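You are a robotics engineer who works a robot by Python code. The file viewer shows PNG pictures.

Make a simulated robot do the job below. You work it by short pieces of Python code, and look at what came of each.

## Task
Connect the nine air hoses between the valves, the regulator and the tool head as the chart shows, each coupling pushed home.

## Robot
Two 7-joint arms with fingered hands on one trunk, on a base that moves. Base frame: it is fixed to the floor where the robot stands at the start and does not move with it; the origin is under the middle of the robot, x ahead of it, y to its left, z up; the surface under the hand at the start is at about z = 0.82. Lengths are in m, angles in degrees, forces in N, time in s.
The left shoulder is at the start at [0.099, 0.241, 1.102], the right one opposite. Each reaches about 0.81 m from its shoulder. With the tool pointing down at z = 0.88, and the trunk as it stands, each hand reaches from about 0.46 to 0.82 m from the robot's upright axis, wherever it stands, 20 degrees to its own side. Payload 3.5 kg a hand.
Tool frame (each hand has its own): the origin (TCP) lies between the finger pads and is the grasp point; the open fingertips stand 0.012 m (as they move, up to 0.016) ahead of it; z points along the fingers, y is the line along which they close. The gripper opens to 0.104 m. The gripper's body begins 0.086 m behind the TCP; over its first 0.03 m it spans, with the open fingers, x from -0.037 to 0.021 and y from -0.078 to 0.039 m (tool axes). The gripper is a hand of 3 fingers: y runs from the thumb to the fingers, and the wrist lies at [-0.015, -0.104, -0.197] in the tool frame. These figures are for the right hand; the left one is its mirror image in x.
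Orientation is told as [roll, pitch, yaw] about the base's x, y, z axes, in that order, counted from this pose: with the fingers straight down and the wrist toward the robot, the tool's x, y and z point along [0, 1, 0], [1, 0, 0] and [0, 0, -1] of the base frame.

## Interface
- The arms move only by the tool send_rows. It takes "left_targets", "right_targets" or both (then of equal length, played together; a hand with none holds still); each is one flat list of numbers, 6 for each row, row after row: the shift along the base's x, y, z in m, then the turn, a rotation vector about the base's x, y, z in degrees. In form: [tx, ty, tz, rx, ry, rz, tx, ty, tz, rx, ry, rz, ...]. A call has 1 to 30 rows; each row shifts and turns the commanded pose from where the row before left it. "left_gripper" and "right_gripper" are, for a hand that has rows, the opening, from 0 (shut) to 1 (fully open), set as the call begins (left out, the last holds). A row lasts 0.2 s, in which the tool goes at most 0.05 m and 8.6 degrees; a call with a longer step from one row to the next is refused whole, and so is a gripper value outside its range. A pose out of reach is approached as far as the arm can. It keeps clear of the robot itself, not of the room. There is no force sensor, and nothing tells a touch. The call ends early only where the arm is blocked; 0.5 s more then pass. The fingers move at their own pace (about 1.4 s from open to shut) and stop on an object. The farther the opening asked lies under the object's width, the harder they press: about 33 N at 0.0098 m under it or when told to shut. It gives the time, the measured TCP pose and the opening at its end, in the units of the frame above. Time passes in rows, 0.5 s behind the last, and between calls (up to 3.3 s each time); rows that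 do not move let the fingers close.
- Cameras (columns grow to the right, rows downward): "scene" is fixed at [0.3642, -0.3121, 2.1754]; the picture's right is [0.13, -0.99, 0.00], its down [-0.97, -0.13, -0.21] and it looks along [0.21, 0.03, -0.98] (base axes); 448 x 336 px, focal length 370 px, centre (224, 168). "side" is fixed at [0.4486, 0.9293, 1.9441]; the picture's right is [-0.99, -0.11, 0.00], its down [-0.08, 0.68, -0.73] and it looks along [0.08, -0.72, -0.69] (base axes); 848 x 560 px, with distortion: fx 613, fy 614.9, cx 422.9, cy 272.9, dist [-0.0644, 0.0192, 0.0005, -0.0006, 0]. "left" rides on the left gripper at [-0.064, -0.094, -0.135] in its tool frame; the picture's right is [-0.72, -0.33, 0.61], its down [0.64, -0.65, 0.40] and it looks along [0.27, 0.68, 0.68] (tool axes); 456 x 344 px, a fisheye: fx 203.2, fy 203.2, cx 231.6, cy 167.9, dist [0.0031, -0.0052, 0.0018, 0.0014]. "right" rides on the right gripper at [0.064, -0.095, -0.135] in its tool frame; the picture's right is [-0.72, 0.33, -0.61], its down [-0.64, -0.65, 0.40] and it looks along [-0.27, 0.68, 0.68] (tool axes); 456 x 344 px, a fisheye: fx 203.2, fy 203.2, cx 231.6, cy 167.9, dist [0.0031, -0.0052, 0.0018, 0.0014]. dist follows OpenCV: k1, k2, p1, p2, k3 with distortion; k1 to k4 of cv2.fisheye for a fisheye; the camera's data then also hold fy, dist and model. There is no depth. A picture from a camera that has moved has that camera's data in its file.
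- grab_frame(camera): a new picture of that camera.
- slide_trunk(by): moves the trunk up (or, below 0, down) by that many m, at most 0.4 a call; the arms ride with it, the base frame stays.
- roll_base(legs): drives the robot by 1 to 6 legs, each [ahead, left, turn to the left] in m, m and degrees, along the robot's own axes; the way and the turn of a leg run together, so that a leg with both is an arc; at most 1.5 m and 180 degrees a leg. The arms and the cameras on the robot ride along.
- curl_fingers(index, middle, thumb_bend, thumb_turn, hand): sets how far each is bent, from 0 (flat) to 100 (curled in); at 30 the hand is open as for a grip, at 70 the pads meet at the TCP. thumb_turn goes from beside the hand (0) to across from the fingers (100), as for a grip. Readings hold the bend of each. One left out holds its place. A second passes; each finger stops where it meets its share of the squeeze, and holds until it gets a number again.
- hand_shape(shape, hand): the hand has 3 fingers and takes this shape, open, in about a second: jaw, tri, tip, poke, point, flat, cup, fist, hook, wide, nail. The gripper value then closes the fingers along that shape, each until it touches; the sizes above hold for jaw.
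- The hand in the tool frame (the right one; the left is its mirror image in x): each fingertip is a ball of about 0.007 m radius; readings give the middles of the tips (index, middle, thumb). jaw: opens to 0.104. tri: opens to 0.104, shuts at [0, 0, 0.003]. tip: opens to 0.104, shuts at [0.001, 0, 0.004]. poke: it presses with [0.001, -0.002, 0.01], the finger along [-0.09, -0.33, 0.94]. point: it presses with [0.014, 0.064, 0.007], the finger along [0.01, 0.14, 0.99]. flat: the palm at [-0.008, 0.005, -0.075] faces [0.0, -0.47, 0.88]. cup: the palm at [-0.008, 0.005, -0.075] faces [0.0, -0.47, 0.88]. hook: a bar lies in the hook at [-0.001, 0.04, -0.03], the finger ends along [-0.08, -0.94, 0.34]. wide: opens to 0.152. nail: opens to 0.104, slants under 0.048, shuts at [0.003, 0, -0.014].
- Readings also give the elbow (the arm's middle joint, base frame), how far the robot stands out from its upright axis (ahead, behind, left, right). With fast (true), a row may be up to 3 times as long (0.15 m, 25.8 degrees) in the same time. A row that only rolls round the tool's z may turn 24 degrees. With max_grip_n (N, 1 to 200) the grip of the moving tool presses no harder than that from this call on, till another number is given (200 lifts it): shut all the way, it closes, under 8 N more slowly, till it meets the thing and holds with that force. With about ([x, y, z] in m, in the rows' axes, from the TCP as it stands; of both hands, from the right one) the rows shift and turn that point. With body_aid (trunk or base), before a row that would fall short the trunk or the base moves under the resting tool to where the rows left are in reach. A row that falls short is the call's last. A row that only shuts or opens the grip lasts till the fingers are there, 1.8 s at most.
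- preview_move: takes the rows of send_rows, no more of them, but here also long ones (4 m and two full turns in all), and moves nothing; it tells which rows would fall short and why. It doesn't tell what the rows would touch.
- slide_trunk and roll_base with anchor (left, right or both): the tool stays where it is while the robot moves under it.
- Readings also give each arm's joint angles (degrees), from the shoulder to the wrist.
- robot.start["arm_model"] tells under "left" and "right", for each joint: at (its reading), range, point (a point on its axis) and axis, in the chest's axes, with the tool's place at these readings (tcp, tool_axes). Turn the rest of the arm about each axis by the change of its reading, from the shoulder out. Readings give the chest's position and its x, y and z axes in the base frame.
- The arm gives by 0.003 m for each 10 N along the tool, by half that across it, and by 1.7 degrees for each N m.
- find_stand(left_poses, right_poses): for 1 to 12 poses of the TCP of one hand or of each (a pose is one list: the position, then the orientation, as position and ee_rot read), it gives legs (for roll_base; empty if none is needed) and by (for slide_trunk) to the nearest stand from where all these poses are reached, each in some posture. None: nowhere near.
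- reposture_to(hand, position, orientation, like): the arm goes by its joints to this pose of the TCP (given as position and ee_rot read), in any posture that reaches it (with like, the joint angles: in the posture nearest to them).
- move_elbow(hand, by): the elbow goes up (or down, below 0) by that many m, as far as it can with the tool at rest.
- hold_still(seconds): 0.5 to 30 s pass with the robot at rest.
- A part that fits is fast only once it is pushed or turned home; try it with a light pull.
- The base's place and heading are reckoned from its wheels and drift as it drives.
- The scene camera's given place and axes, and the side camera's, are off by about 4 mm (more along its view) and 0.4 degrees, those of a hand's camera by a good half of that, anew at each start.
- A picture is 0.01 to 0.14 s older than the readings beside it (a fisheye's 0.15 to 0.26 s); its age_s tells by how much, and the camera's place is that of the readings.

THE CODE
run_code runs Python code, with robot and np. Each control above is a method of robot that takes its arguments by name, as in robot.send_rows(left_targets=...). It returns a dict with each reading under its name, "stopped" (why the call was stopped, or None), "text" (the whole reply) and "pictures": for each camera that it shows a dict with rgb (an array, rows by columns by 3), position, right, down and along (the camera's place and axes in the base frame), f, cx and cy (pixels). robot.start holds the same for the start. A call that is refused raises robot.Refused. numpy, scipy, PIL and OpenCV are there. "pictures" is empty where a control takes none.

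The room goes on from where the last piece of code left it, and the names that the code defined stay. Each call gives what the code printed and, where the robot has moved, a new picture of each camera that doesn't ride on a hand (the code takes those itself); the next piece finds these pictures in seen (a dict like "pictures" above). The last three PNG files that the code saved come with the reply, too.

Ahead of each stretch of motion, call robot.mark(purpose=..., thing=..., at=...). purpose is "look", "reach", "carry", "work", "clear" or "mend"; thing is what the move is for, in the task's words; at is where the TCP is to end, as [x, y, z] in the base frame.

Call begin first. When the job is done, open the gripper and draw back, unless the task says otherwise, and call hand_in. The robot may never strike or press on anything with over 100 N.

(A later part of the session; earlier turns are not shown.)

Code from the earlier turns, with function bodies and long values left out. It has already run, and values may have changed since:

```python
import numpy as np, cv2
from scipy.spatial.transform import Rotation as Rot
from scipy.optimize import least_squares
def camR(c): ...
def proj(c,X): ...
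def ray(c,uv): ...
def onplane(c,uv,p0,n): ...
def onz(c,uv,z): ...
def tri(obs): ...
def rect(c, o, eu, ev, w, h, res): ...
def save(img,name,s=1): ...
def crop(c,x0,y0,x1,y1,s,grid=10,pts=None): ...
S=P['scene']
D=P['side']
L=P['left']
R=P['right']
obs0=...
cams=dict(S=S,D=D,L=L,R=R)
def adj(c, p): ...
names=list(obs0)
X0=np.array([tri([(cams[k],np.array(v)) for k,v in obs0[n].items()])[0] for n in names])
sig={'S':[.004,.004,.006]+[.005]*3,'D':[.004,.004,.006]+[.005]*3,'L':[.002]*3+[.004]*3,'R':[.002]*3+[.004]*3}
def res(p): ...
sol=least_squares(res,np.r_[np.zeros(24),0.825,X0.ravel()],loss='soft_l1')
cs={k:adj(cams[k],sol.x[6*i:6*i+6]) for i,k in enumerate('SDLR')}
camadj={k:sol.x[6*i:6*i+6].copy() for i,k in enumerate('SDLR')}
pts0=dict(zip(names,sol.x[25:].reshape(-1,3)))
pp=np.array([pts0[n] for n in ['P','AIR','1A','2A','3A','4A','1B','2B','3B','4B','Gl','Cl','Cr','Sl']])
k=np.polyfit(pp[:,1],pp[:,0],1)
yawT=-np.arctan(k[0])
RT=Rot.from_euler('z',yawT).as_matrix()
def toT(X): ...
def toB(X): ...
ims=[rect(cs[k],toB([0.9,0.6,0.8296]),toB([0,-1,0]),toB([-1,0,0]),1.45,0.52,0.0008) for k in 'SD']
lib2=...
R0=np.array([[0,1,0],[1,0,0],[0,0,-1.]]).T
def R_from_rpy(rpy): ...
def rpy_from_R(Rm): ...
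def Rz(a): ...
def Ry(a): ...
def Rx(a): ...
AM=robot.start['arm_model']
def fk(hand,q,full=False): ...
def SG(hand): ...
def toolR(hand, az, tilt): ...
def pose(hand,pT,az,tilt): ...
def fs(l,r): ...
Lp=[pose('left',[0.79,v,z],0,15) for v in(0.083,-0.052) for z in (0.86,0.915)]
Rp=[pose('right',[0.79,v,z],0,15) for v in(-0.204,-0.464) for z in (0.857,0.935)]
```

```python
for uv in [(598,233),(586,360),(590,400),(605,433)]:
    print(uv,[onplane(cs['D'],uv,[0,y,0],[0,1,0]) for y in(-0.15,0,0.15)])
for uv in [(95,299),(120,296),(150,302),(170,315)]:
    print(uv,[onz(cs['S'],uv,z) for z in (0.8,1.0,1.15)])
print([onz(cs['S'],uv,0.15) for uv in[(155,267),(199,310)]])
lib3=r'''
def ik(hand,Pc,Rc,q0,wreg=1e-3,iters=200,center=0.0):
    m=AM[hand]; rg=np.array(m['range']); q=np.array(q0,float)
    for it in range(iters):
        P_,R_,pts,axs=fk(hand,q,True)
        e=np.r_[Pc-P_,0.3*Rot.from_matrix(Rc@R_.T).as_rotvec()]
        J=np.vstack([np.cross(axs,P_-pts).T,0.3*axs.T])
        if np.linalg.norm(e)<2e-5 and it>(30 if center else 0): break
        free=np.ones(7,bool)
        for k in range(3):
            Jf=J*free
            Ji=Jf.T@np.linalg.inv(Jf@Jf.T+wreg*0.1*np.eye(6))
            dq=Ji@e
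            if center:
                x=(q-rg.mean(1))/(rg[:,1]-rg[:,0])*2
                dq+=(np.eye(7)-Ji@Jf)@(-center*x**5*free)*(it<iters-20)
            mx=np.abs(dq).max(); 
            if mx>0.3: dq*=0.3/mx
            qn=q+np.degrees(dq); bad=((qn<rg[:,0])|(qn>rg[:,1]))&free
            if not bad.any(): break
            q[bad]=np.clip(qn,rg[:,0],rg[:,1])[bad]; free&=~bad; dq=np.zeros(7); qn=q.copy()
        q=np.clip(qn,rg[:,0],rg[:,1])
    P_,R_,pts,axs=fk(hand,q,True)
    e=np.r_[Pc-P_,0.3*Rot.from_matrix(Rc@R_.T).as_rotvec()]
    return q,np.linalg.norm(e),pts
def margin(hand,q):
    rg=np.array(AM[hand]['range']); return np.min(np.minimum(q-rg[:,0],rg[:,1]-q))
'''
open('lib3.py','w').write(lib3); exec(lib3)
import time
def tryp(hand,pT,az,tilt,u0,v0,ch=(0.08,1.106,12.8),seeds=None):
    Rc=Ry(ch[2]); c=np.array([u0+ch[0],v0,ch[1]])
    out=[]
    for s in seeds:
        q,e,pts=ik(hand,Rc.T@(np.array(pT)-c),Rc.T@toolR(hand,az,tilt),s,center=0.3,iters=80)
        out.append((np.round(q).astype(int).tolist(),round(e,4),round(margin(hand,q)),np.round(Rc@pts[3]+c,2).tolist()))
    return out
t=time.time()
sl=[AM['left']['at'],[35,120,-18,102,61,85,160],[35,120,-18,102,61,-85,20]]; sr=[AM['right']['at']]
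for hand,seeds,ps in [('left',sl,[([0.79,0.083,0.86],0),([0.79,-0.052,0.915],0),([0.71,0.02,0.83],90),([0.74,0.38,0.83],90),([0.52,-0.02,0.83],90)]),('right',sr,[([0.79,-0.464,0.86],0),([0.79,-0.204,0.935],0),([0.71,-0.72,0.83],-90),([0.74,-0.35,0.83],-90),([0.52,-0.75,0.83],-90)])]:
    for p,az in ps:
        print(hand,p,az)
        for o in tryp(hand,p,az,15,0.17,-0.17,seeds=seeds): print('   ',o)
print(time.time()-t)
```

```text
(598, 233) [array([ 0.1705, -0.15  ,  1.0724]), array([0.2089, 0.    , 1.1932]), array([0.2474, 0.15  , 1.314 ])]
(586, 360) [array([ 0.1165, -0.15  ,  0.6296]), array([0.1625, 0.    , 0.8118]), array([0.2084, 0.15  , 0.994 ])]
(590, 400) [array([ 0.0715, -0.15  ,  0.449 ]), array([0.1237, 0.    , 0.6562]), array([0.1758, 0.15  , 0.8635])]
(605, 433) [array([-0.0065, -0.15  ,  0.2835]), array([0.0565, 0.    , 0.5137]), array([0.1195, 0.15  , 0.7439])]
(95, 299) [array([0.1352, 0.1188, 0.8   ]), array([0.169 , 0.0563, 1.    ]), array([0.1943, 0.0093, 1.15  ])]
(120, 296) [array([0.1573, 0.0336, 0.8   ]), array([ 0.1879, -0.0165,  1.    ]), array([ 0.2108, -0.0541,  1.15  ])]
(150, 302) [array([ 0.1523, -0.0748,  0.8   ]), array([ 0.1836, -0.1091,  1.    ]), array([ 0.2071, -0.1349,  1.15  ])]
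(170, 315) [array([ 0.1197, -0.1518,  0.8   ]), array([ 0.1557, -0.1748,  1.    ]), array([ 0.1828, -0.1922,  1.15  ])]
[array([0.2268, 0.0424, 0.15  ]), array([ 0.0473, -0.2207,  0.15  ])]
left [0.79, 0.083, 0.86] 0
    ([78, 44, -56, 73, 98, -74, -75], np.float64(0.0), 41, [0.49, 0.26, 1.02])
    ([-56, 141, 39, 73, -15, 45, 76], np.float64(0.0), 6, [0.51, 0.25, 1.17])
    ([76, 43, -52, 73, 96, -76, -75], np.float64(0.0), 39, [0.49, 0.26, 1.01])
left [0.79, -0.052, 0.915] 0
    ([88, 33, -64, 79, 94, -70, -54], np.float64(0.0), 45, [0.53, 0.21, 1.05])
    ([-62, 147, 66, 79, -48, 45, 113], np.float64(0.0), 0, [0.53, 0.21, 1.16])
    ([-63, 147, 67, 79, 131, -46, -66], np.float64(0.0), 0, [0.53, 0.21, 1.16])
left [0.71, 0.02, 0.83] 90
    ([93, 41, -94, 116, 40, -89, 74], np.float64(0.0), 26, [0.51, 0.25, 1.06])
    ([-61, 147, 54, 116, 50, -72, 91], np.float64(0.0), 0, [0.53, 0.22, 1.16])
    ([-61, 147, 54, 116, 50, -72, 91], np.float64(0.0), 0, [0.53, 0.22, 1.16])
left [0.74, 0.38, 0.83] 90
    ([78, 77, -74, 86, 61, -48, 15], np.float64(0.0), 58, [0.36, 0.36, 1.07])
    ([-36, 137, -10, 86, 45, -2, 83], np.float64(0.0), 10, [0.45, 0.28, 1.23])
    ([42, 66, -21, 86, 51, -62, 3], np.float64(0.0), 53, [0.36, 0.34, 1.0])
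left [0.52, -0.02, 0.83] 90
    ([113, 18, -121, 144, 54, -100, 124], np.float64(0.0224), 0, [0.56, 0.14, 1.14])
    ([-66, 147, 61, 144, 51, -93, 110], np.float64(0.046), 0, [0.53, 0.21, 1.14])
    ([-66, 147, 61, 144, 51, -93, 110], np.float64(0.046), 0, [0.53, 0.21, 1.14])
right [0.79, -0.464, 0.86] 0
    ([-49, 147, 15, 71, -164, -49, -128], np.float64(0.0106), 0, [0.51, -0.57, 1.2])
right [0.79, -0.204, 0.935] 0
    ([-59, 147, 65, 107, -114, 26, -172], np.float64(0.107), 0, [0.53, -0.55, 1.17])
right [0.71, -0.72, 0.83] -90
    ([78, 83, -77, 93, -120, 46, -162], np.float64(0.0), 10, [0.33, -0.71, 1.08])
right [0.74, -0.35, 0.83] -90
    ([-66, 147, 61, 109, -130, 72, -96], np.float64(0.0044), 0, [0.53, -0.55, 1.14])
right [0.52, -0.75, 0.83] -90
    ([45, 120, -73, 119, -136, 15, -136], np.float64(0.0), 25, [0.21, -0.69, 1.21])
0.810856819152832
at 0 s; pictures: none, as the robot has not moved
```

```python
def gridim(im,x0,y0,res,step=0.02,sx=1,sy=-1):
    im=im.copy(); h,w=im.shape[:2]
    for k in range(-100,100):
        X=int(round((k*step-x0)*sx/res)); Y=int(round((k*step-y0)*sy/res))
        if 0<=X<w: cv2.line(im,(X,0),(X,8),(255,0,255),1); cv2.putText(im,'%d'%round(k*step*1000),(X-10,20),0,0.38,(255,0,255),1)
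        if 0<=Y<h: cv2.line(im,(0,Y),(8,Y),(255,0,255),1); cv2.putText(im,'%d'%round(k*step*1000),(10,Y+4),0,0.38,(255,0,255),1)
    return im
p=np.array(robot.start['left_position'])
a=gridim(rect(cs['D'],p+[-0.16,0,0.24],[1,0,0],[0,0,-1],0.26,0.28,0.0003),-0.16,0.24,0.0003)
save(a,'a.png')
ims=[]
for n in ['h5l','h6l','h8l','h1l']:
    c0=toT(pts0[n]); ims.append(gridim(rect(cs['D'],toB(c0+[0.02,0.05,0]),toB([0,-1,0]),toB([-1,0,0]),0.09,0.04,0.00012),-0.05,0.02,0.00012,step=0.005))
save(np.vstack([np.hstack(ims[:2]),np.hstack(ims[2:])]),'b.png')
rng=np.random.default_rng(0)
rg=np.array(AM['right']['range'])
seeds=[rng.uniform(rg[:,0],rg[:,1]) for i in range(12)]
for o in tryp('right',[0.71,-0.72,0.83],-90,15,0.17,-0.17,seeds=seeds): print(o)
for o in tryp('right',[0.79,-0.464,0.86],0,15,0.17,-0.17,seeds=seeds): print(o)
```

```text
([93, 40, -81, 2, -76, 59, 130], np.float64(0.1185), 0, [0.52, -0.58, 1.07])
([90, -6, 90, 93, -39, -76, -97], np.float64(0.0), 17, [0.56, -0.41, 1.03])
([87, -6, 87, 93, -38, -78, -95], np.float64(0.0), 17, [0.56, -0.41, 1.02])
([-29, 131, -10, 93, 45, -8, 76], np.float64(0.0), 16, [0.42, -0.64, 1.23])
([32, 39, 19, 93, -150, 84, 160], np.float64(0.0), 12, [0.37, -0.61, 0.89])
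([-27, 125, -5, 93, -119, 14, -127], np.float64(0.0), 22, [0.4, -0.66, 1.21])
([-27, 125, -5, 93, -119, 13, -127], np.float64(0.0), 22, [0.4, -0.66, 1.21])
([-27, 125, -5, 93, -119, 13, -127], np.float64(0.0), 22, [0.4, -0.66, 1.21])
([86, 46, -147, 2, -164, -56, -71], np.float64(0.1364), 0, [0.48, -0.62, 1.02])
([-33, 144, -21, 93, 127, 9, 7], np.float64(0.0), 3, [0.46, -0.6, 1.25])
([43, 79, -35, 93, 57, -52, 13], np.float64(0.0), 51, [0.33, -0.7, 1.05])
([170, 116, -147, 104, -119, 59, 172], np.float64(0.0815), 0, [0.25, -0.69, 0.99])
([97, 19, -78, 2, -60, 91, 65], np.float64(0.0558), 0, [0.56, -0.48, 1.08])
([109, -13, 110, 69, -70, -98, -150], np.float64(0.0), 10, [0.57, -0.37, 1.12])
([108, -13, 110, 69, -70, -98, -150], np.float64(0.0), 10, [0.57, -0.37, 1.12])
([-55, 139, 36, 69, -11, 50, 70], np.float64(0.0), 8, [0.5, -0.6, 1.17])
([81, 48, -61, 69, -75, 74, 98], np.float64(0.0), 41, [0.48, -0.62, 1.03])
([96, 21, -147, 2, -164, -91, -119], np.float64(0.0672), 0, [0.55, -0.5, 1.04])
([126, 48, -147, 102, -133, -1, -172], np.float64(0.1352), 0, [0.48, -0.62, 1.16])
([-49, 147, 15, 71, -164, -49, -128], np.float64(0.0106), 0, [0.51, -0.57, 1.2])
([-66, 147, 22, 2, -164, -115, -119], np.float64(0.2067), 0, [0.53, -0.57, 1.13])
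([76, 46, -51, 69, 99, -78, -81], np.float64(0.0), 37, [0.48, -0.61, 1.02])
([-55, 139, 36, 69, -11, 50, 70], np.float64(0.0), 8, [0.5, -0.6, 1.17])
([131, -3, 147, 97, -86, -70, 172], np.float64(0.0938), 0, [0.55, -0.41, 1.23])
at 0 s; pictures: a.png, b.png
```

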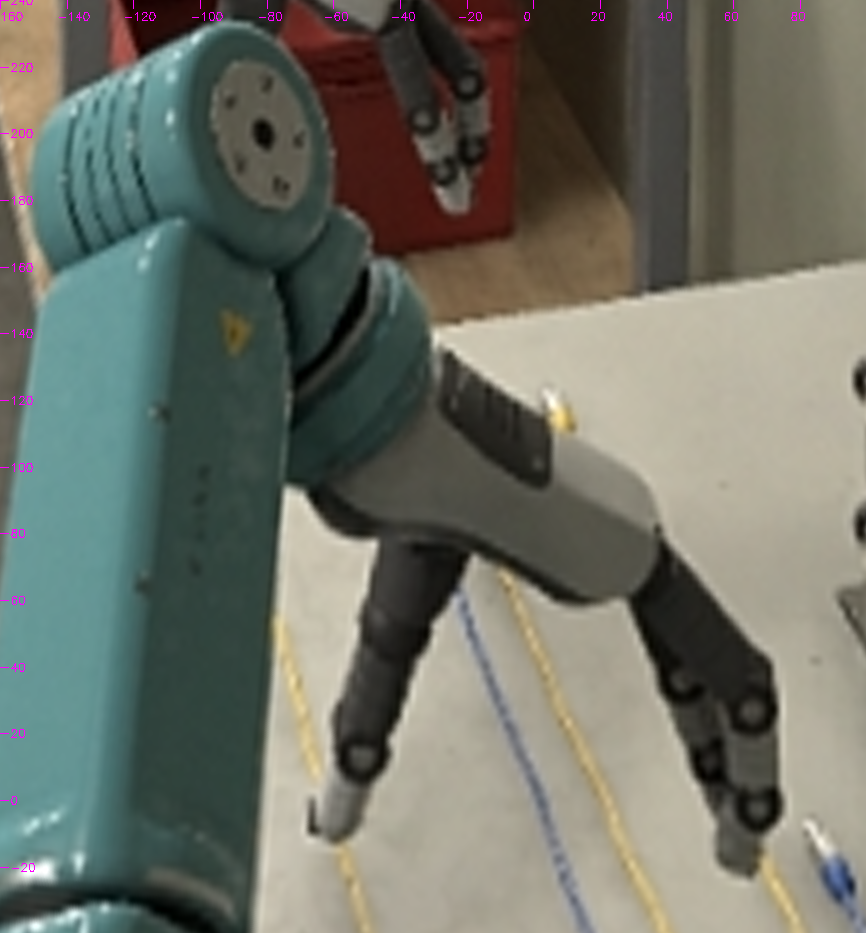

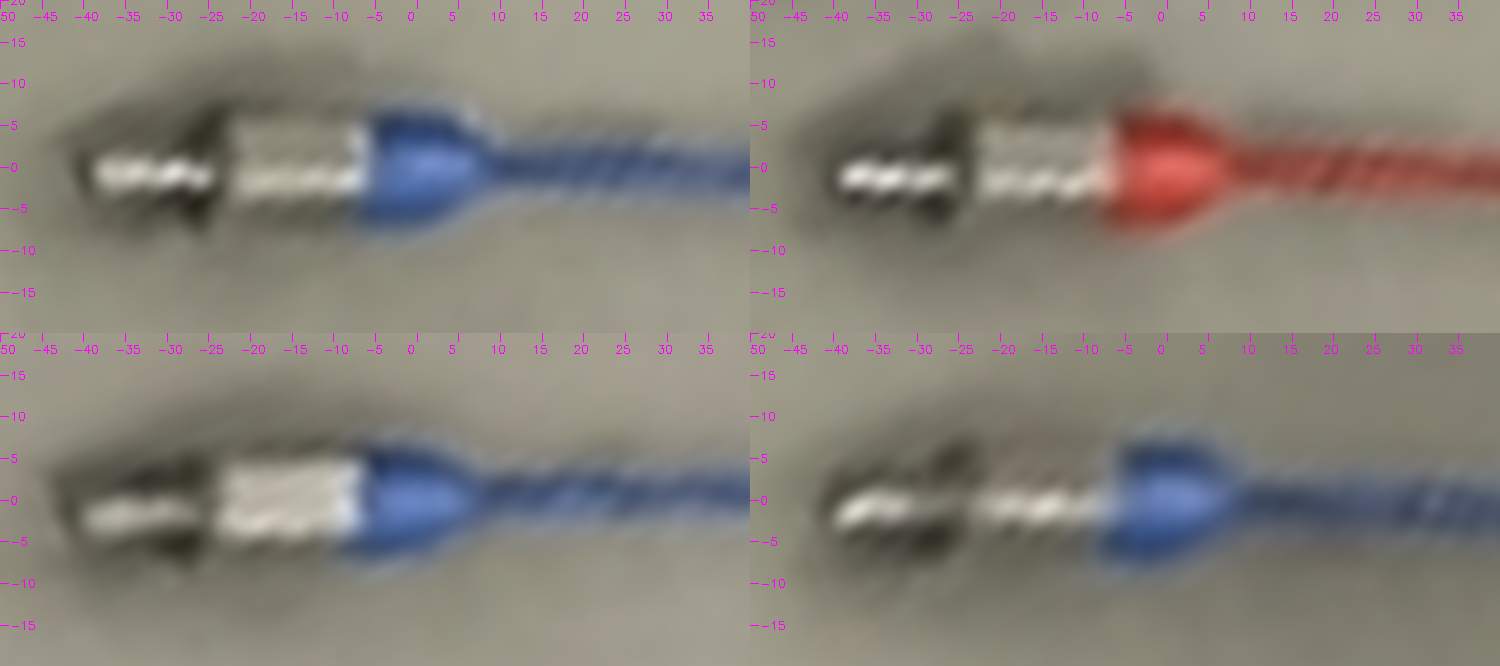

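```python
def toolR(hand,az,tilt,roll=0):
    # roll>0: about the plug's axis, the hand leans to its thumb (wrist) side
    s=SG(hand)
    return Rz(az)@Rx(-s*roll)@Ry(-tilt)@Rz(-90*s)@R0
print(toolR('left',0,0,20))
def ev(hand,pT,az,u0,v0,ch=(0.08,1.106,12.8),roll=0):
    Rc=Ry(ch[2]); c=np.array([u0+ch[0],v0,ch[1]])
    s=[78,44,-56,73,98,-74,-75] if az==0 else [70,60,-60,100,55,-65,35]
    q,e,pts=ik(hand,Rc.T@(np.array(pT)-c),Rc.T@toolR(hand,az,15,roll),s,center=0.3,iters=80)
    return ('%3d'%margin(hand,q)) if e<1e-3 else 'x%2d'%(e*1000)
for u0,v0 in [(0.10,-0.19),(0.13,-0.19),(0.16,-0.19),(0.13,-0.15),(0.16,-0.15)]:
    print('stand',u0,v0)
    print('  ins',[ev('left',[0.79,v,z],0,u0,v0,roll=r) for v,z,r in[(0.083,0.86,0),(0.083,0.915,15),(0.038,0.86,20),(-0.052,0.86,0)]],[ev('right',[0.79,v,z],0,u0,v0) for v,z in[(-0.204,0.857),(-0.464,0.857),(-0.464,0.935)]])
    for ch in [(0.08,1.106,12.8),(0.04,1.206,6),(0.0,1.306,0)]:
        print('  ',ch,[f"h{h}:"+ev('left',toT(pts0[f'h{h}l']),90,u0,v0,ch)+'/'+ev('right',toT(pts0[f'h{h}r']),-90,u0,v0,ch) for h in range(1,10)])
```

```text
[[ 1.      0.      0.    ]
 [ 0.     -0.9397 -0.342 ]
 [-0.      0.342  -0.9397]]
stand 0.1 -0.19
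  ins [' 30', 'x 1', ' 14', ' 41'] [' 25', ' 30', ' 28']
   (0.08, 1.106, 12.8) ['h1: 60/ 32', 'h2: 31/ 59', 'h3: 30/ 32', 'h4: 23/ 42', 'h5: 53/ 21', 'h6: 43/x127', 'h7:  4/ 28', 'h8: 28/  3', 'h9:x44/ 11']
   (0.04, 1.206, 6) ['h1: 13/ 38', 'h2: 42/ 55', 'h3: 45/ 51', 'h4: 30/ 60', 'h5: 56/ 18', 'h6: 61/x171', 'h7: 16/ 43', 'h8: 42/ 10', 'h9:  8/ 25']
   (0.0, 1.306, 0) ['h1:x104/x16', 'h2: 31/x38', 'h3: 53/ 61', 'h4: 46/ 49', 'h5:x30/ 27', 'h6: 41/x172', 'h7: 34/ 67', 'h8: 65/ 28', 'h9: 31/ 47']
stand 0.13 -0.19
  ins [' 35', ' 28', ' 33', ' 44'] [' 33', ' 36', ' 31']
   (0.08, 1.106, 12.8) ['h1: 62/ 29', 'h2: 29/ 54', 'h3: 23/ 25', 'h4: 16/ 36', 'h5: 47/ 20', 'h6: 38/x123', 'h7:x 3/ 24', 'h8: 25/x 2', 'h9:x64/  7']
   (0.04, 1.206, 6) ['h1: 42/ 40', 'h2: 39/ 66', 'h3: 42/ 43', 'h4: 26/ 53', 'h5: 64/ 15', 'h6: 56/x142', 'h7: 12/ 38', 'h8: 38/  4', 'h9:  3/ 22']
   (0.0, 1.306, 0) ['h1:x57/ 24', 'h2: 39/x 3', 'h3: 58/ 70', 'h4: 43/ 60', 'h5: 17/ 29', 'h6: 51/x166', 'h7: 31/ 61', 'h8: 60/ 27', 'h9: 27/ 43']
stand 0.16 -0.19
  ins [' 38', ' 31', ' 36', ' 45'] [' 39', ' 38', ' 33']
   (0.08, 1.106, 12.8) ['h1: 62/ 27', 'h2: 26/ 46', 'h3: 16/ 19', 'h4: 10/ 31', 'h5: 42/ 19', 'h6: 34/x111', 'h7:x23/ 20', 'h8: 21/x18', 'h9:x82/  5']
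   (0.04, 1.206, 6) ['h1: 56/ 35', 'h2: 35/ 66', 'h3: 35/ 37', 'h4: 23/ 47', 'h5: 59/ 13', 'h6: 51/x180', 'h7:  7/ 34', 'h8: 35/  3', 'h9:x 1/ 18']
   (0.0, 1.306, 0) ['h1:x39/ 32', 'h2: 44/ 39', 'h3: 56/ 62', 'h4: 40/ 69', 'h5: 37/ 27', 'h6: 38/x178', 'h7: 29/ 56', 'h8: 56/ 26', 'h9: 23/ 39']
stand 0.13 -0.15
  ins [' 38', ' 32', ' 37', ' 44'] [' 39', ' 32', ' 28']
   (0.08, 1.106, 12.8) ['h1: 59/ 31', 'h2: 27/ 61', 'h3: 23/ 30', 'h4: 20/ 44', 'h5: 44/ 18', 'h6: 36/x72', 'h7:  3/ 32', 'h8: 17/x23', 'h9:x44/ 15']
   (0.04, 1.206, 6) ['h1: 54/ 42', 'h2: 36/ 57', 'h3: 38/ 48', 'h4: 24/ 61', 'h5: 62/ 15', 'h6: 52/x84', 'h7:  9/ 46', 'h8: 30/  8', 'h9:  6/ 29']
   (0.0, 1.306, 0) ['h1:x41/ 31', 'h2: 33/x30', 'h3: 53/ 66', 'h4: 41/ 50', 'h5: 45/ 31', 'h6: 64/x114', 'h7: 28/ 70', 'h8: 52/ 29', 'h9: 28/ 50']
stand 0.16 -0.15
  ins [' 41', ' 35', ' 39', ' 47'] [' 44', ' 35', ' 30']
   (0.08, 1.106, 12.8) ['h1: 55/ 28', 'h2: 25/ 53', 'h3: 17/ 24', 'h4: 14/ 38', 'h5: 39/ 13', 'h6: 31/x84', 'h7:x 2/ 28', 'h8: 14/x41', 'h9:x59/ 13']
   (0.04, 1.206, 6) ['h1: 65/ 38', 'h2: 32/ 67', 'h3: 35/ 41', 'h4: 20/ 54', 'h5: 56/ 12', 'h6: 48/x91', 'h7:  3/ 42', 'h8: 27/  7', 'h9:  2/ 26']
   (0.0, 1.306, 0) ['h1:x 5/ 38', 'h2: 38/ 17', 'h3: 52/ 67', 'h4: 37/ 59', 'h5: 54/ 28', 'h6: 70/x126', 'h7: 26/ 64', 'h8: 48/ 28', 'h9: 25/ 46']
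at 0 s; pictures: none, as the robot has not moved
```

```python
LOG=[]; PICS=[]
def show(r):
    print('stopped',r['stopped'],'t',r['time_s'])
    for h in('left','right'):
        print(' ',h,'T',toT(r[h+'_position']),'rot',r[h+'_ee_rot'],'gap',r[h+'_finger_gap'],'q',r[h+'_joint angles'])
    print('  base',r['robot x, y, heading'],'chest',toT(r['chest position']),'out',r['stands out'])
def snap(tag,cams=('left','right')):
    out={}
    for c in cams:
        r=robot.grab_frame(camera=c); p=dict(r['pictures'][c]); p['name']=c; p['tag']=tag
        p['read']={k:v for k,v in r.items() if k not in('pictures','text')}
        p['id']=len(PICS); PICS.append(p); out[c]=p
    return out
d=toB([0.135,-0.17,0]); th=yawT
leg=(Rz(-np.degrees(th)/2)@d)/(np.sin(th/2)/(th/2))
robot.mark(purpose='reach',thing='stand in front of the valves and the tool head',at=[float(x) for x in toB([0.71,0.013,0.83])])
r=robot.roll_base(legs=[[float(leg[0]),float(leg[1]),float(np.degrees(th))]])
show(r); print(toT(r['robot x, y, heading'][:2]+[0]))
s1=snap('after roll')
print(s1['left']['read'].keys())
save(np.hstack([s1['left']['rgb'],s1['right']['rgb']]),'a.png',2)
```

```text
stopped None t 2.0
  left T [ 0.6085 -0.1573  1.2602] rot [-0.1, 0.0, -14.4] gap 0.1038 q [138.9, 7.1, -63.6, 75.7, 82.1, -115.2, 66.7]
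  right T [ 0.5279 -0.5824  1.2172] rot [0.0, 0.0, -14.3] gap 0.1035 q [34.8, 120.5, 18.2, 102.5, -61.1, 84.7, -160.0]
  base [0.0888, -0.2032, -14.2] chest [ 0.2164 -0.1734  1.1058] out [0.549, 0.24, 0.325, 0.57]
[ 0.1363 -0.175   0.    ]
dict_keys(['stopped', 'taken'])
at 2 s; pictures: scene, side, a.png
```

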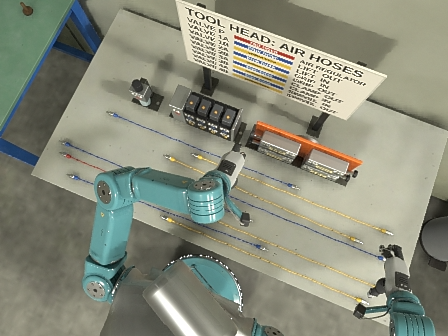

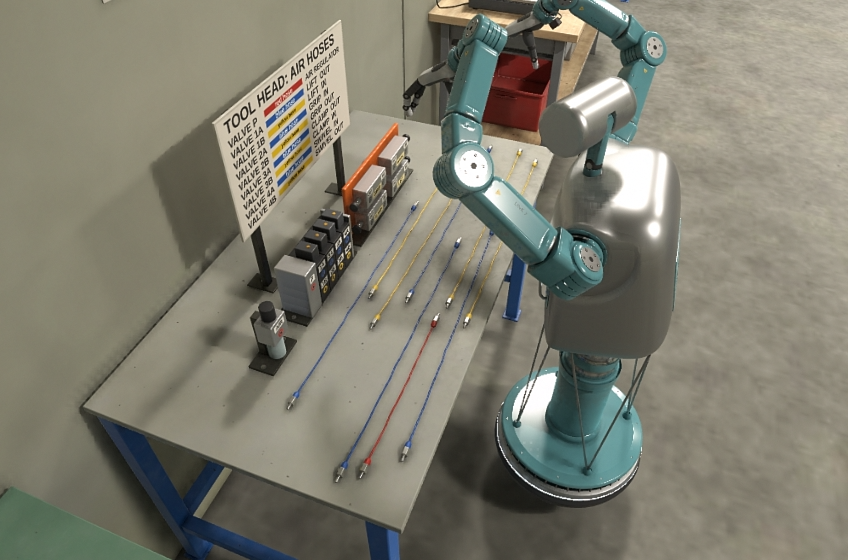

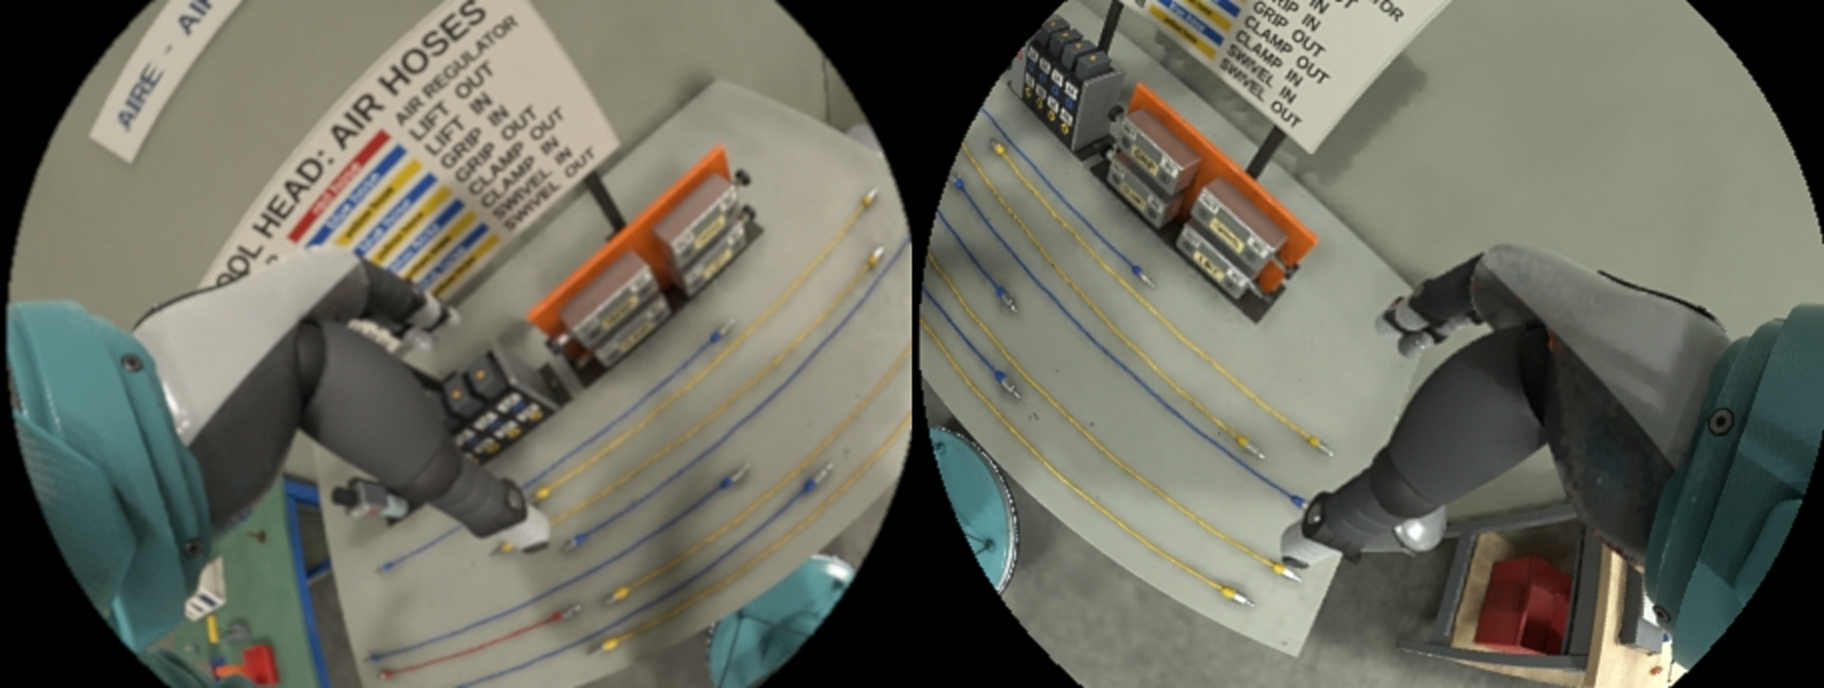

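```python
def camT(p,mount=None):
    c=dict(p)
    for k in('position','right','down','along'): c[k]=toT(p[k])
    if mount is not None: c=adj(c,mount)
    return c
mount={'left':camadj['L'].copy(),'right':camadj['R'].copy()}
ptsT={n:toT(x) for n,x in pts0.items()}
cl=camT(s1['left'],mount['left']); cr=camT(s1['right'],mount['right'])
A=np.array(list(ptsT.values()))
save(crop(cl,170,60,456,344,5.5,pts=proj(cl,A)),'a.png')
save(crop(cr,0,0,230,320,5,pts=proj(cr,A)),'b.png')
def chest(r): return toT(r['chest position']),RT.T@np.array(r['chest axes']).T
c,Rc=chest(r)
q1,e,pts=ik('right',Rc.T@(np.array([0.66,-0.68,1.03])-c),Rc.T@toolR('right',-90,15),[43,79,-35,93,57,-52,13],center=0.3,iters=80)
print(q1,e)
q0=np.array(r['right_joint angles'])
for s in np.linspace(0,1,11):
    P_,R_,pts,_=fk('right',q0+(q1-q0)*s,True); print(round(s,1),Rc@P_+c,Rc@pts[3]+c,(Rc@R_)[:,2])
```

```text
[ 91.4519  80.2547 -53.2881 101.3215  68.9045 -83.7631  11.8445] 2.3688593211906484e-07
0.0 [ 0.5283 -0.5826  1.2165] [ 0.2008 -0.6693  1.2605] [ 0.0003 -0.0005 -1.    ]
0.1 [ 0.559  -0.5285  1.249 ] [ 0.196  -0.6815  1.2377] [ 0.1681  0.5253 -0.8342]
0.2 [ 0.5791 -0.5049  1.3158] [ 0.1954 -0.692   1.2147] [ 0.2715  0.8895 -0.3675]
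0.3 [ 0.5925 -0.5286  1.3901] [ 0.199  -0.7006  1.1921] [0.3146 0.9185 0.2394]
0.4 [ 0.6066 -0.5962  1.4396] [ 0.2066 -0.7074  1.1708] [0.3377 0.5825 0.7393]
0.5 [ 0.6279 -0.6845  1.4409] [ 0.218  -0.7122  1.1515] [0.3855 0.0244 0.9224]
0.6 [ 0.6565 -0.7615  1.3889] [ 0.2326 -0.715   1.1348] [ 0.4632 -0.5134  0.7224]
0.7 [ 0.685  -0.8009  1.2976] [ 0.2499 -0.7159  1.1213] [ 0.5209 -0.819   0.2407]
0.8 [ 0.7009 -0.7928  1.1918] [ 0.2692 -0.7149  1.1113] [ 0.4827 -0.8155 -0.3194]
0.9 [ 0.6937 -0.7457  1.0968] [ 0.29   -0.712   1.1054] [ 0.302  -0.5771 -0.7588]
1.0 [ 0.66 -0.68  1.03] [ 0.3114 -0.7073  1.1035] [ 0.     -0.2588 -0.966 ]
at 2 s; pictures: a.png, b.png
```

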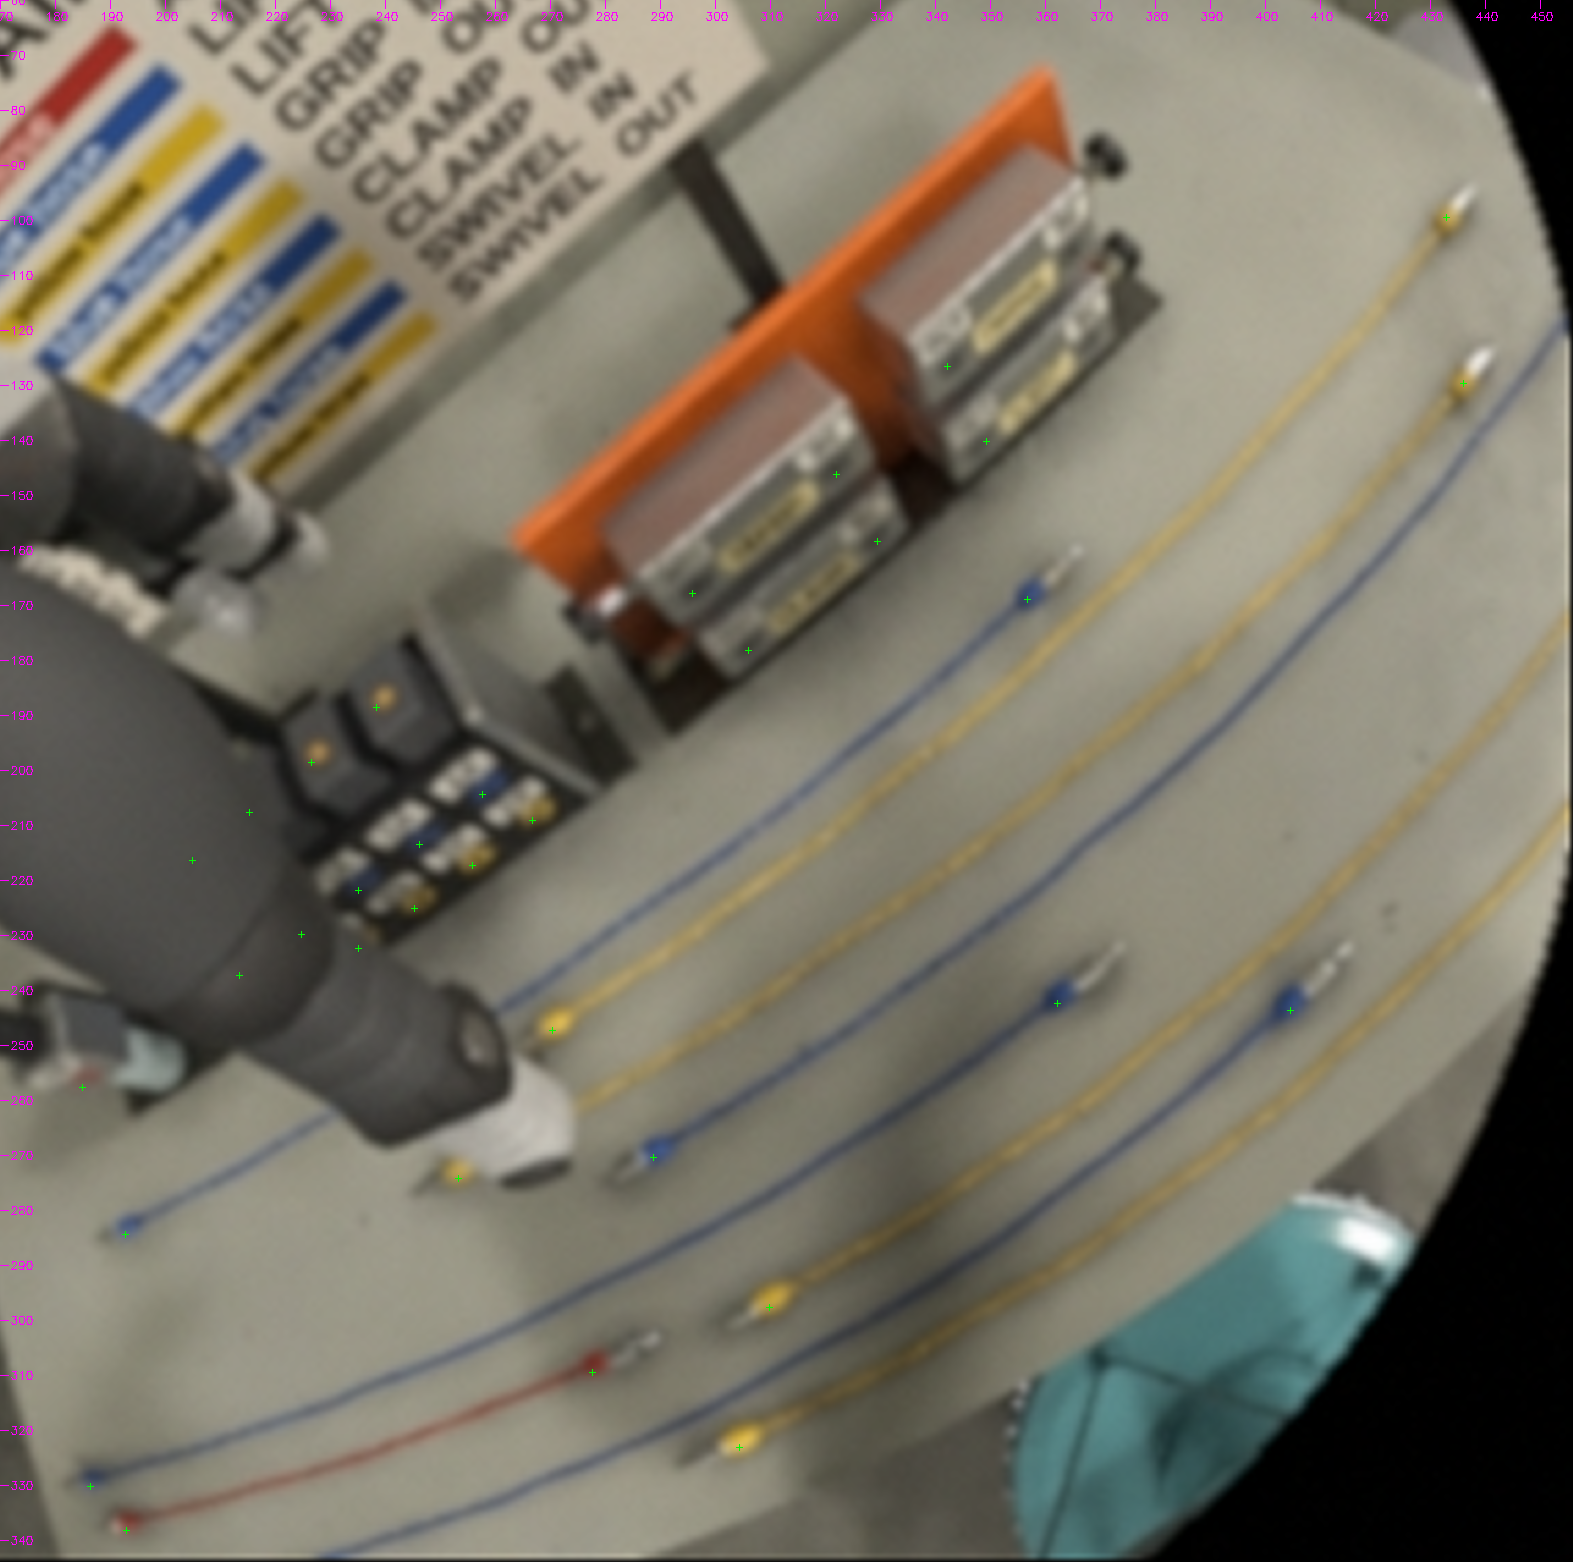

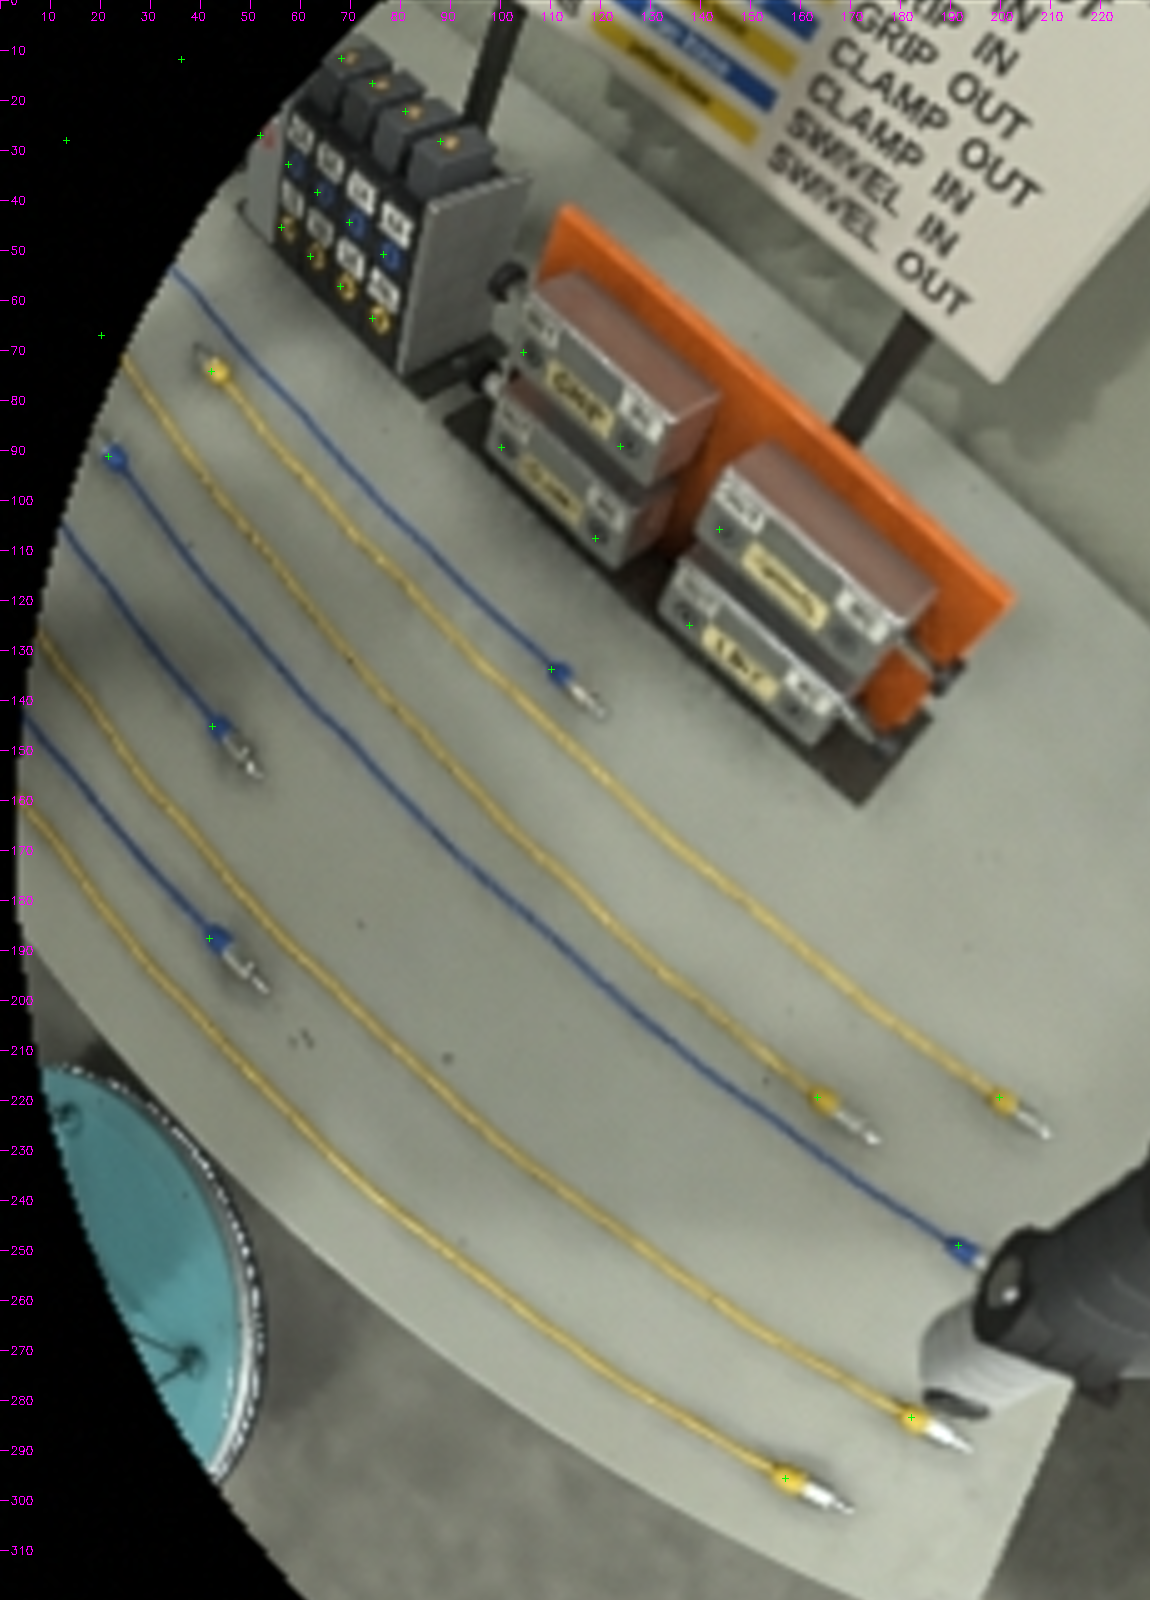

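```python
robot.mark(purpose='reach',thing='yellow hose for VALVE 1B to LIFT IN, right coupling',at=[float(x) for x in toB([0.71,-0.715,0.835])])
tp=pose('right',[0.68,-0.70,1.0],-90,15)
q1,e,pts=ik('right',Rc.T@(np.array([0.68,-0.70,1.0])-c),Rc.T@toolR('right',-90,15),[43,79,-35,93,57,-52,13],center=0.3,iters=80)
print(q1,e)
try:
    r=robot.reposture_to(hand='right',position=tp[:3],orientation=tp[3:],like=[float(x) for x in q1]); show(r)
except robot.Refused as ex: print('refused',ex)
```

```text
[ 83.6441  78.5873 -49.7081  95.81    66.6782 -78.3825   8.4953] 1.966660692927955e-07
stopped None t 6.6
  left T [ 0.6084 -0.1574  1.2604] rot [-0.1, 0.0, -14.4] gap 0.1038 q [139.4, 7.2, -64.1, 75.5, 82.7, -114.9, 66.6]
  right T [ 0.6817 -0.7001  0.9991] rot [-14.9, -0.2, -14.3] gap 0.1039 q [80.0, 78.0, -45.2, 95.7, 66.0, -79.0, 8.0]
  base [0.089, -0.2037, -14.2] chest [ 0.2162 -0.1728  1.1055] out [0.62, 0.24, 0.325, 0.593]
at 7 s; pictures: scene, side
```

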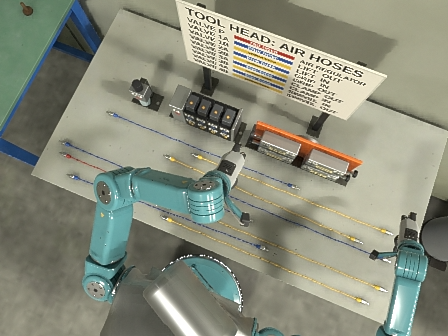

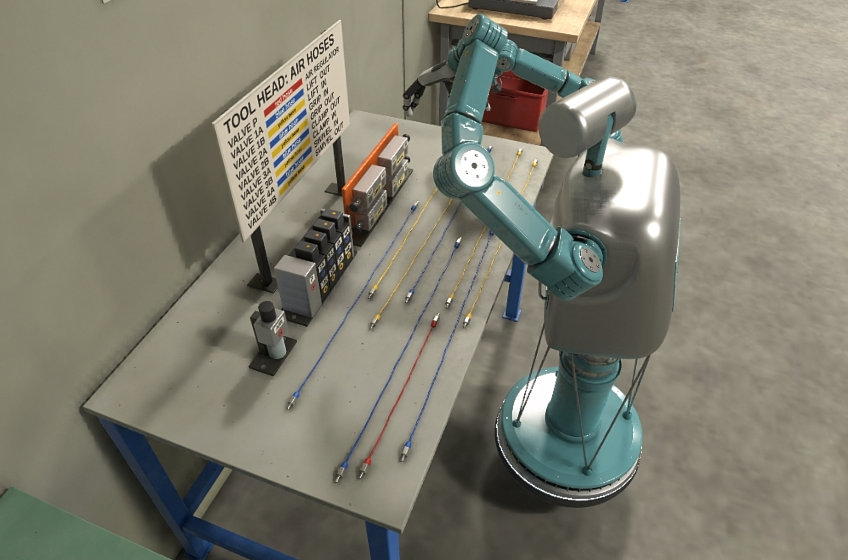

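```python
from scipy.spatial.transform import Slerp
from scipy.interpolate import PchipInterpolator
def meas(r,h): return toT(r[h+'_position']),RT.T@R_from_rpy(r[h+'_ee_rot'])
cmd={'left':(toT(r['left_position']),toolR('left',90,0)),'right':(np.array([0.68,-0.70,1.0]),toolR('right',-90,15))}
cmd['left']=meas(r,'left')
last=r
def path_fn(start,wps):
    ps=np.array([start[0]]+[np.asarray(w[0],float) for w in wps]); Rs=[start[1]]+[w[1] for w in wps]
    d=[max(np.linalg.norm(ps[i+1]-ps[i]),np.degrees(Rot.from_matrix(Rs[i+1]@Rs[i].T).magnitude())*0.004,1e-6) for i in range(len(wps))]
    s=np.r_[0,np.cumsum(d)]; s/=s[-1]
    f=PchipInterpolator(s,ps,axis=0); sl=Slerp(s,Rot.from_matrix(np.array(Rs)))
    return lambda t:(f(t),sl(np.clip(t,0,1)).as_matrix())
def make_rows(paths,step,rstep,ease,nmin=1):
    for n in range(nmin,200):
        if ease and n>=4:
            w=np.ones(n); w[0]=0.5; w[-1]=0.35
            if n>=6: w[-2]=0.7
        else: w=np.ones(n)
        ts=np.r_[0,np.cumsum(w)/w.sum()]; ts[-1]=1; out={}; ok=True
        for h,f in paths.items():
            ps,Rs=f(ts); dp=np.diff(ps,axis=0); dr=np.degrees(Rot.from_matrix(Rs[1:]@Rs[:-1].transpose(0,2,1)).as_rotvec())
            if np.linalg.norm(dp,axis=1).max()>step+1e-9 or np.linalg.norm(dr,axis=1).max()>rstep: ok=False;break
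            out[h]=np.hstack([toB(dp),toB(dr)])
        if ok: return out
def go(left=None,right=None,step=0.04,rstep=8.0,ease=True,lg=None,rg=None,nmin=1,pre=0,post=0,dry=False,check=True,quiet=False,**kw):
    global last
    w={h:x for h,x in(('left',left),('right',right)) if x is not None}
    rows=make_rows({h:path_fn(cmd[h],x) for h,x in w.items()},step,rstep,ease,nmin)
    rows={h:np.vstack([np.zeros((pre,6)),x,np.zeros((post,6))]) for h,x in rows.items()}
    n=len(next(iter(rows.values()))); assert n<=30,n
    a={h+'_targets':[float(v) for v in x.ravel()] for h,x in rows.items()}
    if dry or check:
        pv=robot.preview_move(**a)
        if dry: print(n,'rows;',pv['text']); return pv
        if 'short' in pv['text'] and 'no row' not in pv['text'].lower(): print('PREVIEW',pv['text']); raise RuntimeError('preview falls short')
    if lg is not None: a['left_gripper']=lg
    if rg is not None: a['right_gripper']=rg
    r=robot.send_rows(**a,**kw); last=r
    for h,x in w.items(): cmd[h]=(np.asarray(x[-1][0],float).copy(),x[-1][1])
    LOG.append((dict(cmd),{k:v for k,v in r.items() if k!='pictures'}))
    if not quiet: rep(r,w.keys(),n)
    if r['stopped']: print('STOPPED',r['stopped'])
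    return r
def rep(r,hands=('left','right'),n=0):
    for h in hands:
        p,Rm=meas(r,h)
        print(f"t={r['time_s']} n={n} {h} pos {p} err_mm {np.round((p-cmd[h][0])*1000,1)} rot_err {np.round(np.degrees(Rot.from_matrix(Rm@cmd[h][1].T).as_rotvec()),1)} gap {r[h+'_finger_gap']} bend {r[h+'_bend']} q {np.round(r[h+'_joint angles']).astype(int).tolist()}")
_snap=snap
def snap(tag,cams=('left','right')):
    out=_snap(tag,cams)
    for p in out.values(): p['read']={k:v for k,v in last.items() if k not in('pictures','text')}; p['cmd']=dict(cmd)
    return out
s2=snap('right repostured',('right',))
wl=[([0.70,0.005,0.97],toolR('left',90,15)),([0.711,0.011,0.885],toolR('left',90,15))]
wr=[([0.710,-0.715,0.885],toolR('right',-90,15))]
go(wl,wr,dry=True)
```

```text
14 rows; every row is in reach
left fingertips at the last pose, as now bent (base frame): [[0.747, -0.183, 0.881], [0.752, -0.168, 0.884], [0.635, -0.149, 0.884]]
right fingertips at the last pose, as now bent (base frame): [[0.568, -0.877, 0.88], [0.565, -0.894, 0.884], [0.454, -0.854, 0.883]]
at 7 s; pictures: scene, side
```

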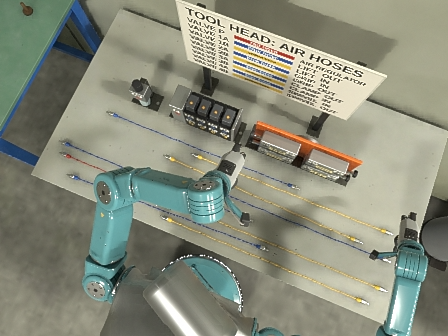

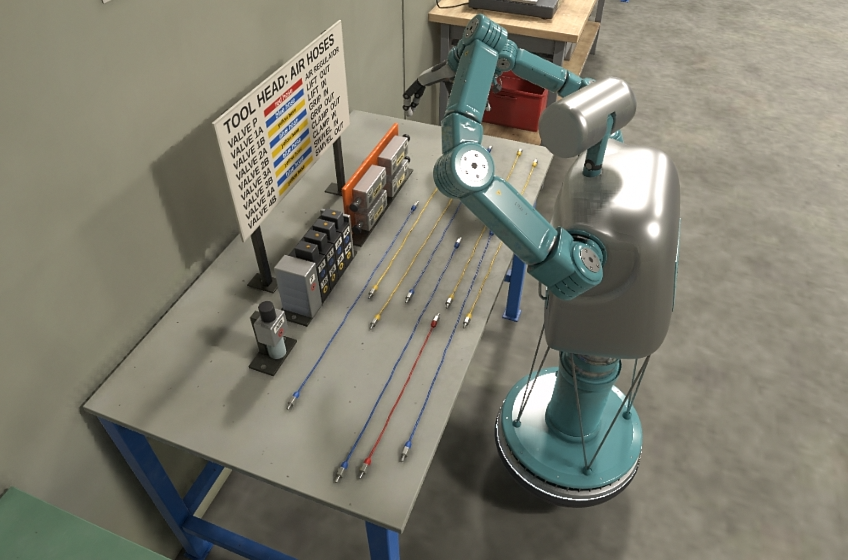

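```python
def mark(purpose,thing,pT): robot.mark(purpose=purpose,thing=thing,at=[round(float(x),4) for x in toB(pT)])
mark('reach','yellow hose for VALVE 1B to LIFT IN, both couplings',[0.711,0.011,0.833])
r=go(wl,wr,lg=0.25,rg=0.25)
print(r['left_fingertips'],r['right_fingertips'])
s3=snap('hover h2')
save(s3['left']['rgb'],'a.png',3.5); save(s3['right']['rgb'],'b.png',3.5)
```

```text
t=9.7 n=14 left pos [0.7134 0.013  0.8835] err_mm [ 2.4  2.  -1.5] rot_err [-0.   0.1  0.1] gap 0.0257 bend [60.0, 60.0, 60.0, 100.0] q [109, 37, -102, 109, 52, -83, 72]
t=9.7 n=14 right pos [ 0.71   -0.7132  0.8845] err_mm [-0.   1.8 -0.5] rot_err [ 0.1 -0.2  0. ] gap 0.0259 bend [60.0, 60.0, 60.0, 100.0] q [67, 75, -50, 89, 60, -60, 10]
[[-0.0065, 0.0204, 0.0045], [0.0117, 0.0196, 0.004], [0.0, -0.0205, 0.003]] [[0.0065, 0.0207, 0.0045], [-0.0115, 0.0194, 0.0045], [0.0, -0.021, 0.0029]]
at 10 s; pictures: scene, side, a.png, b.png
```

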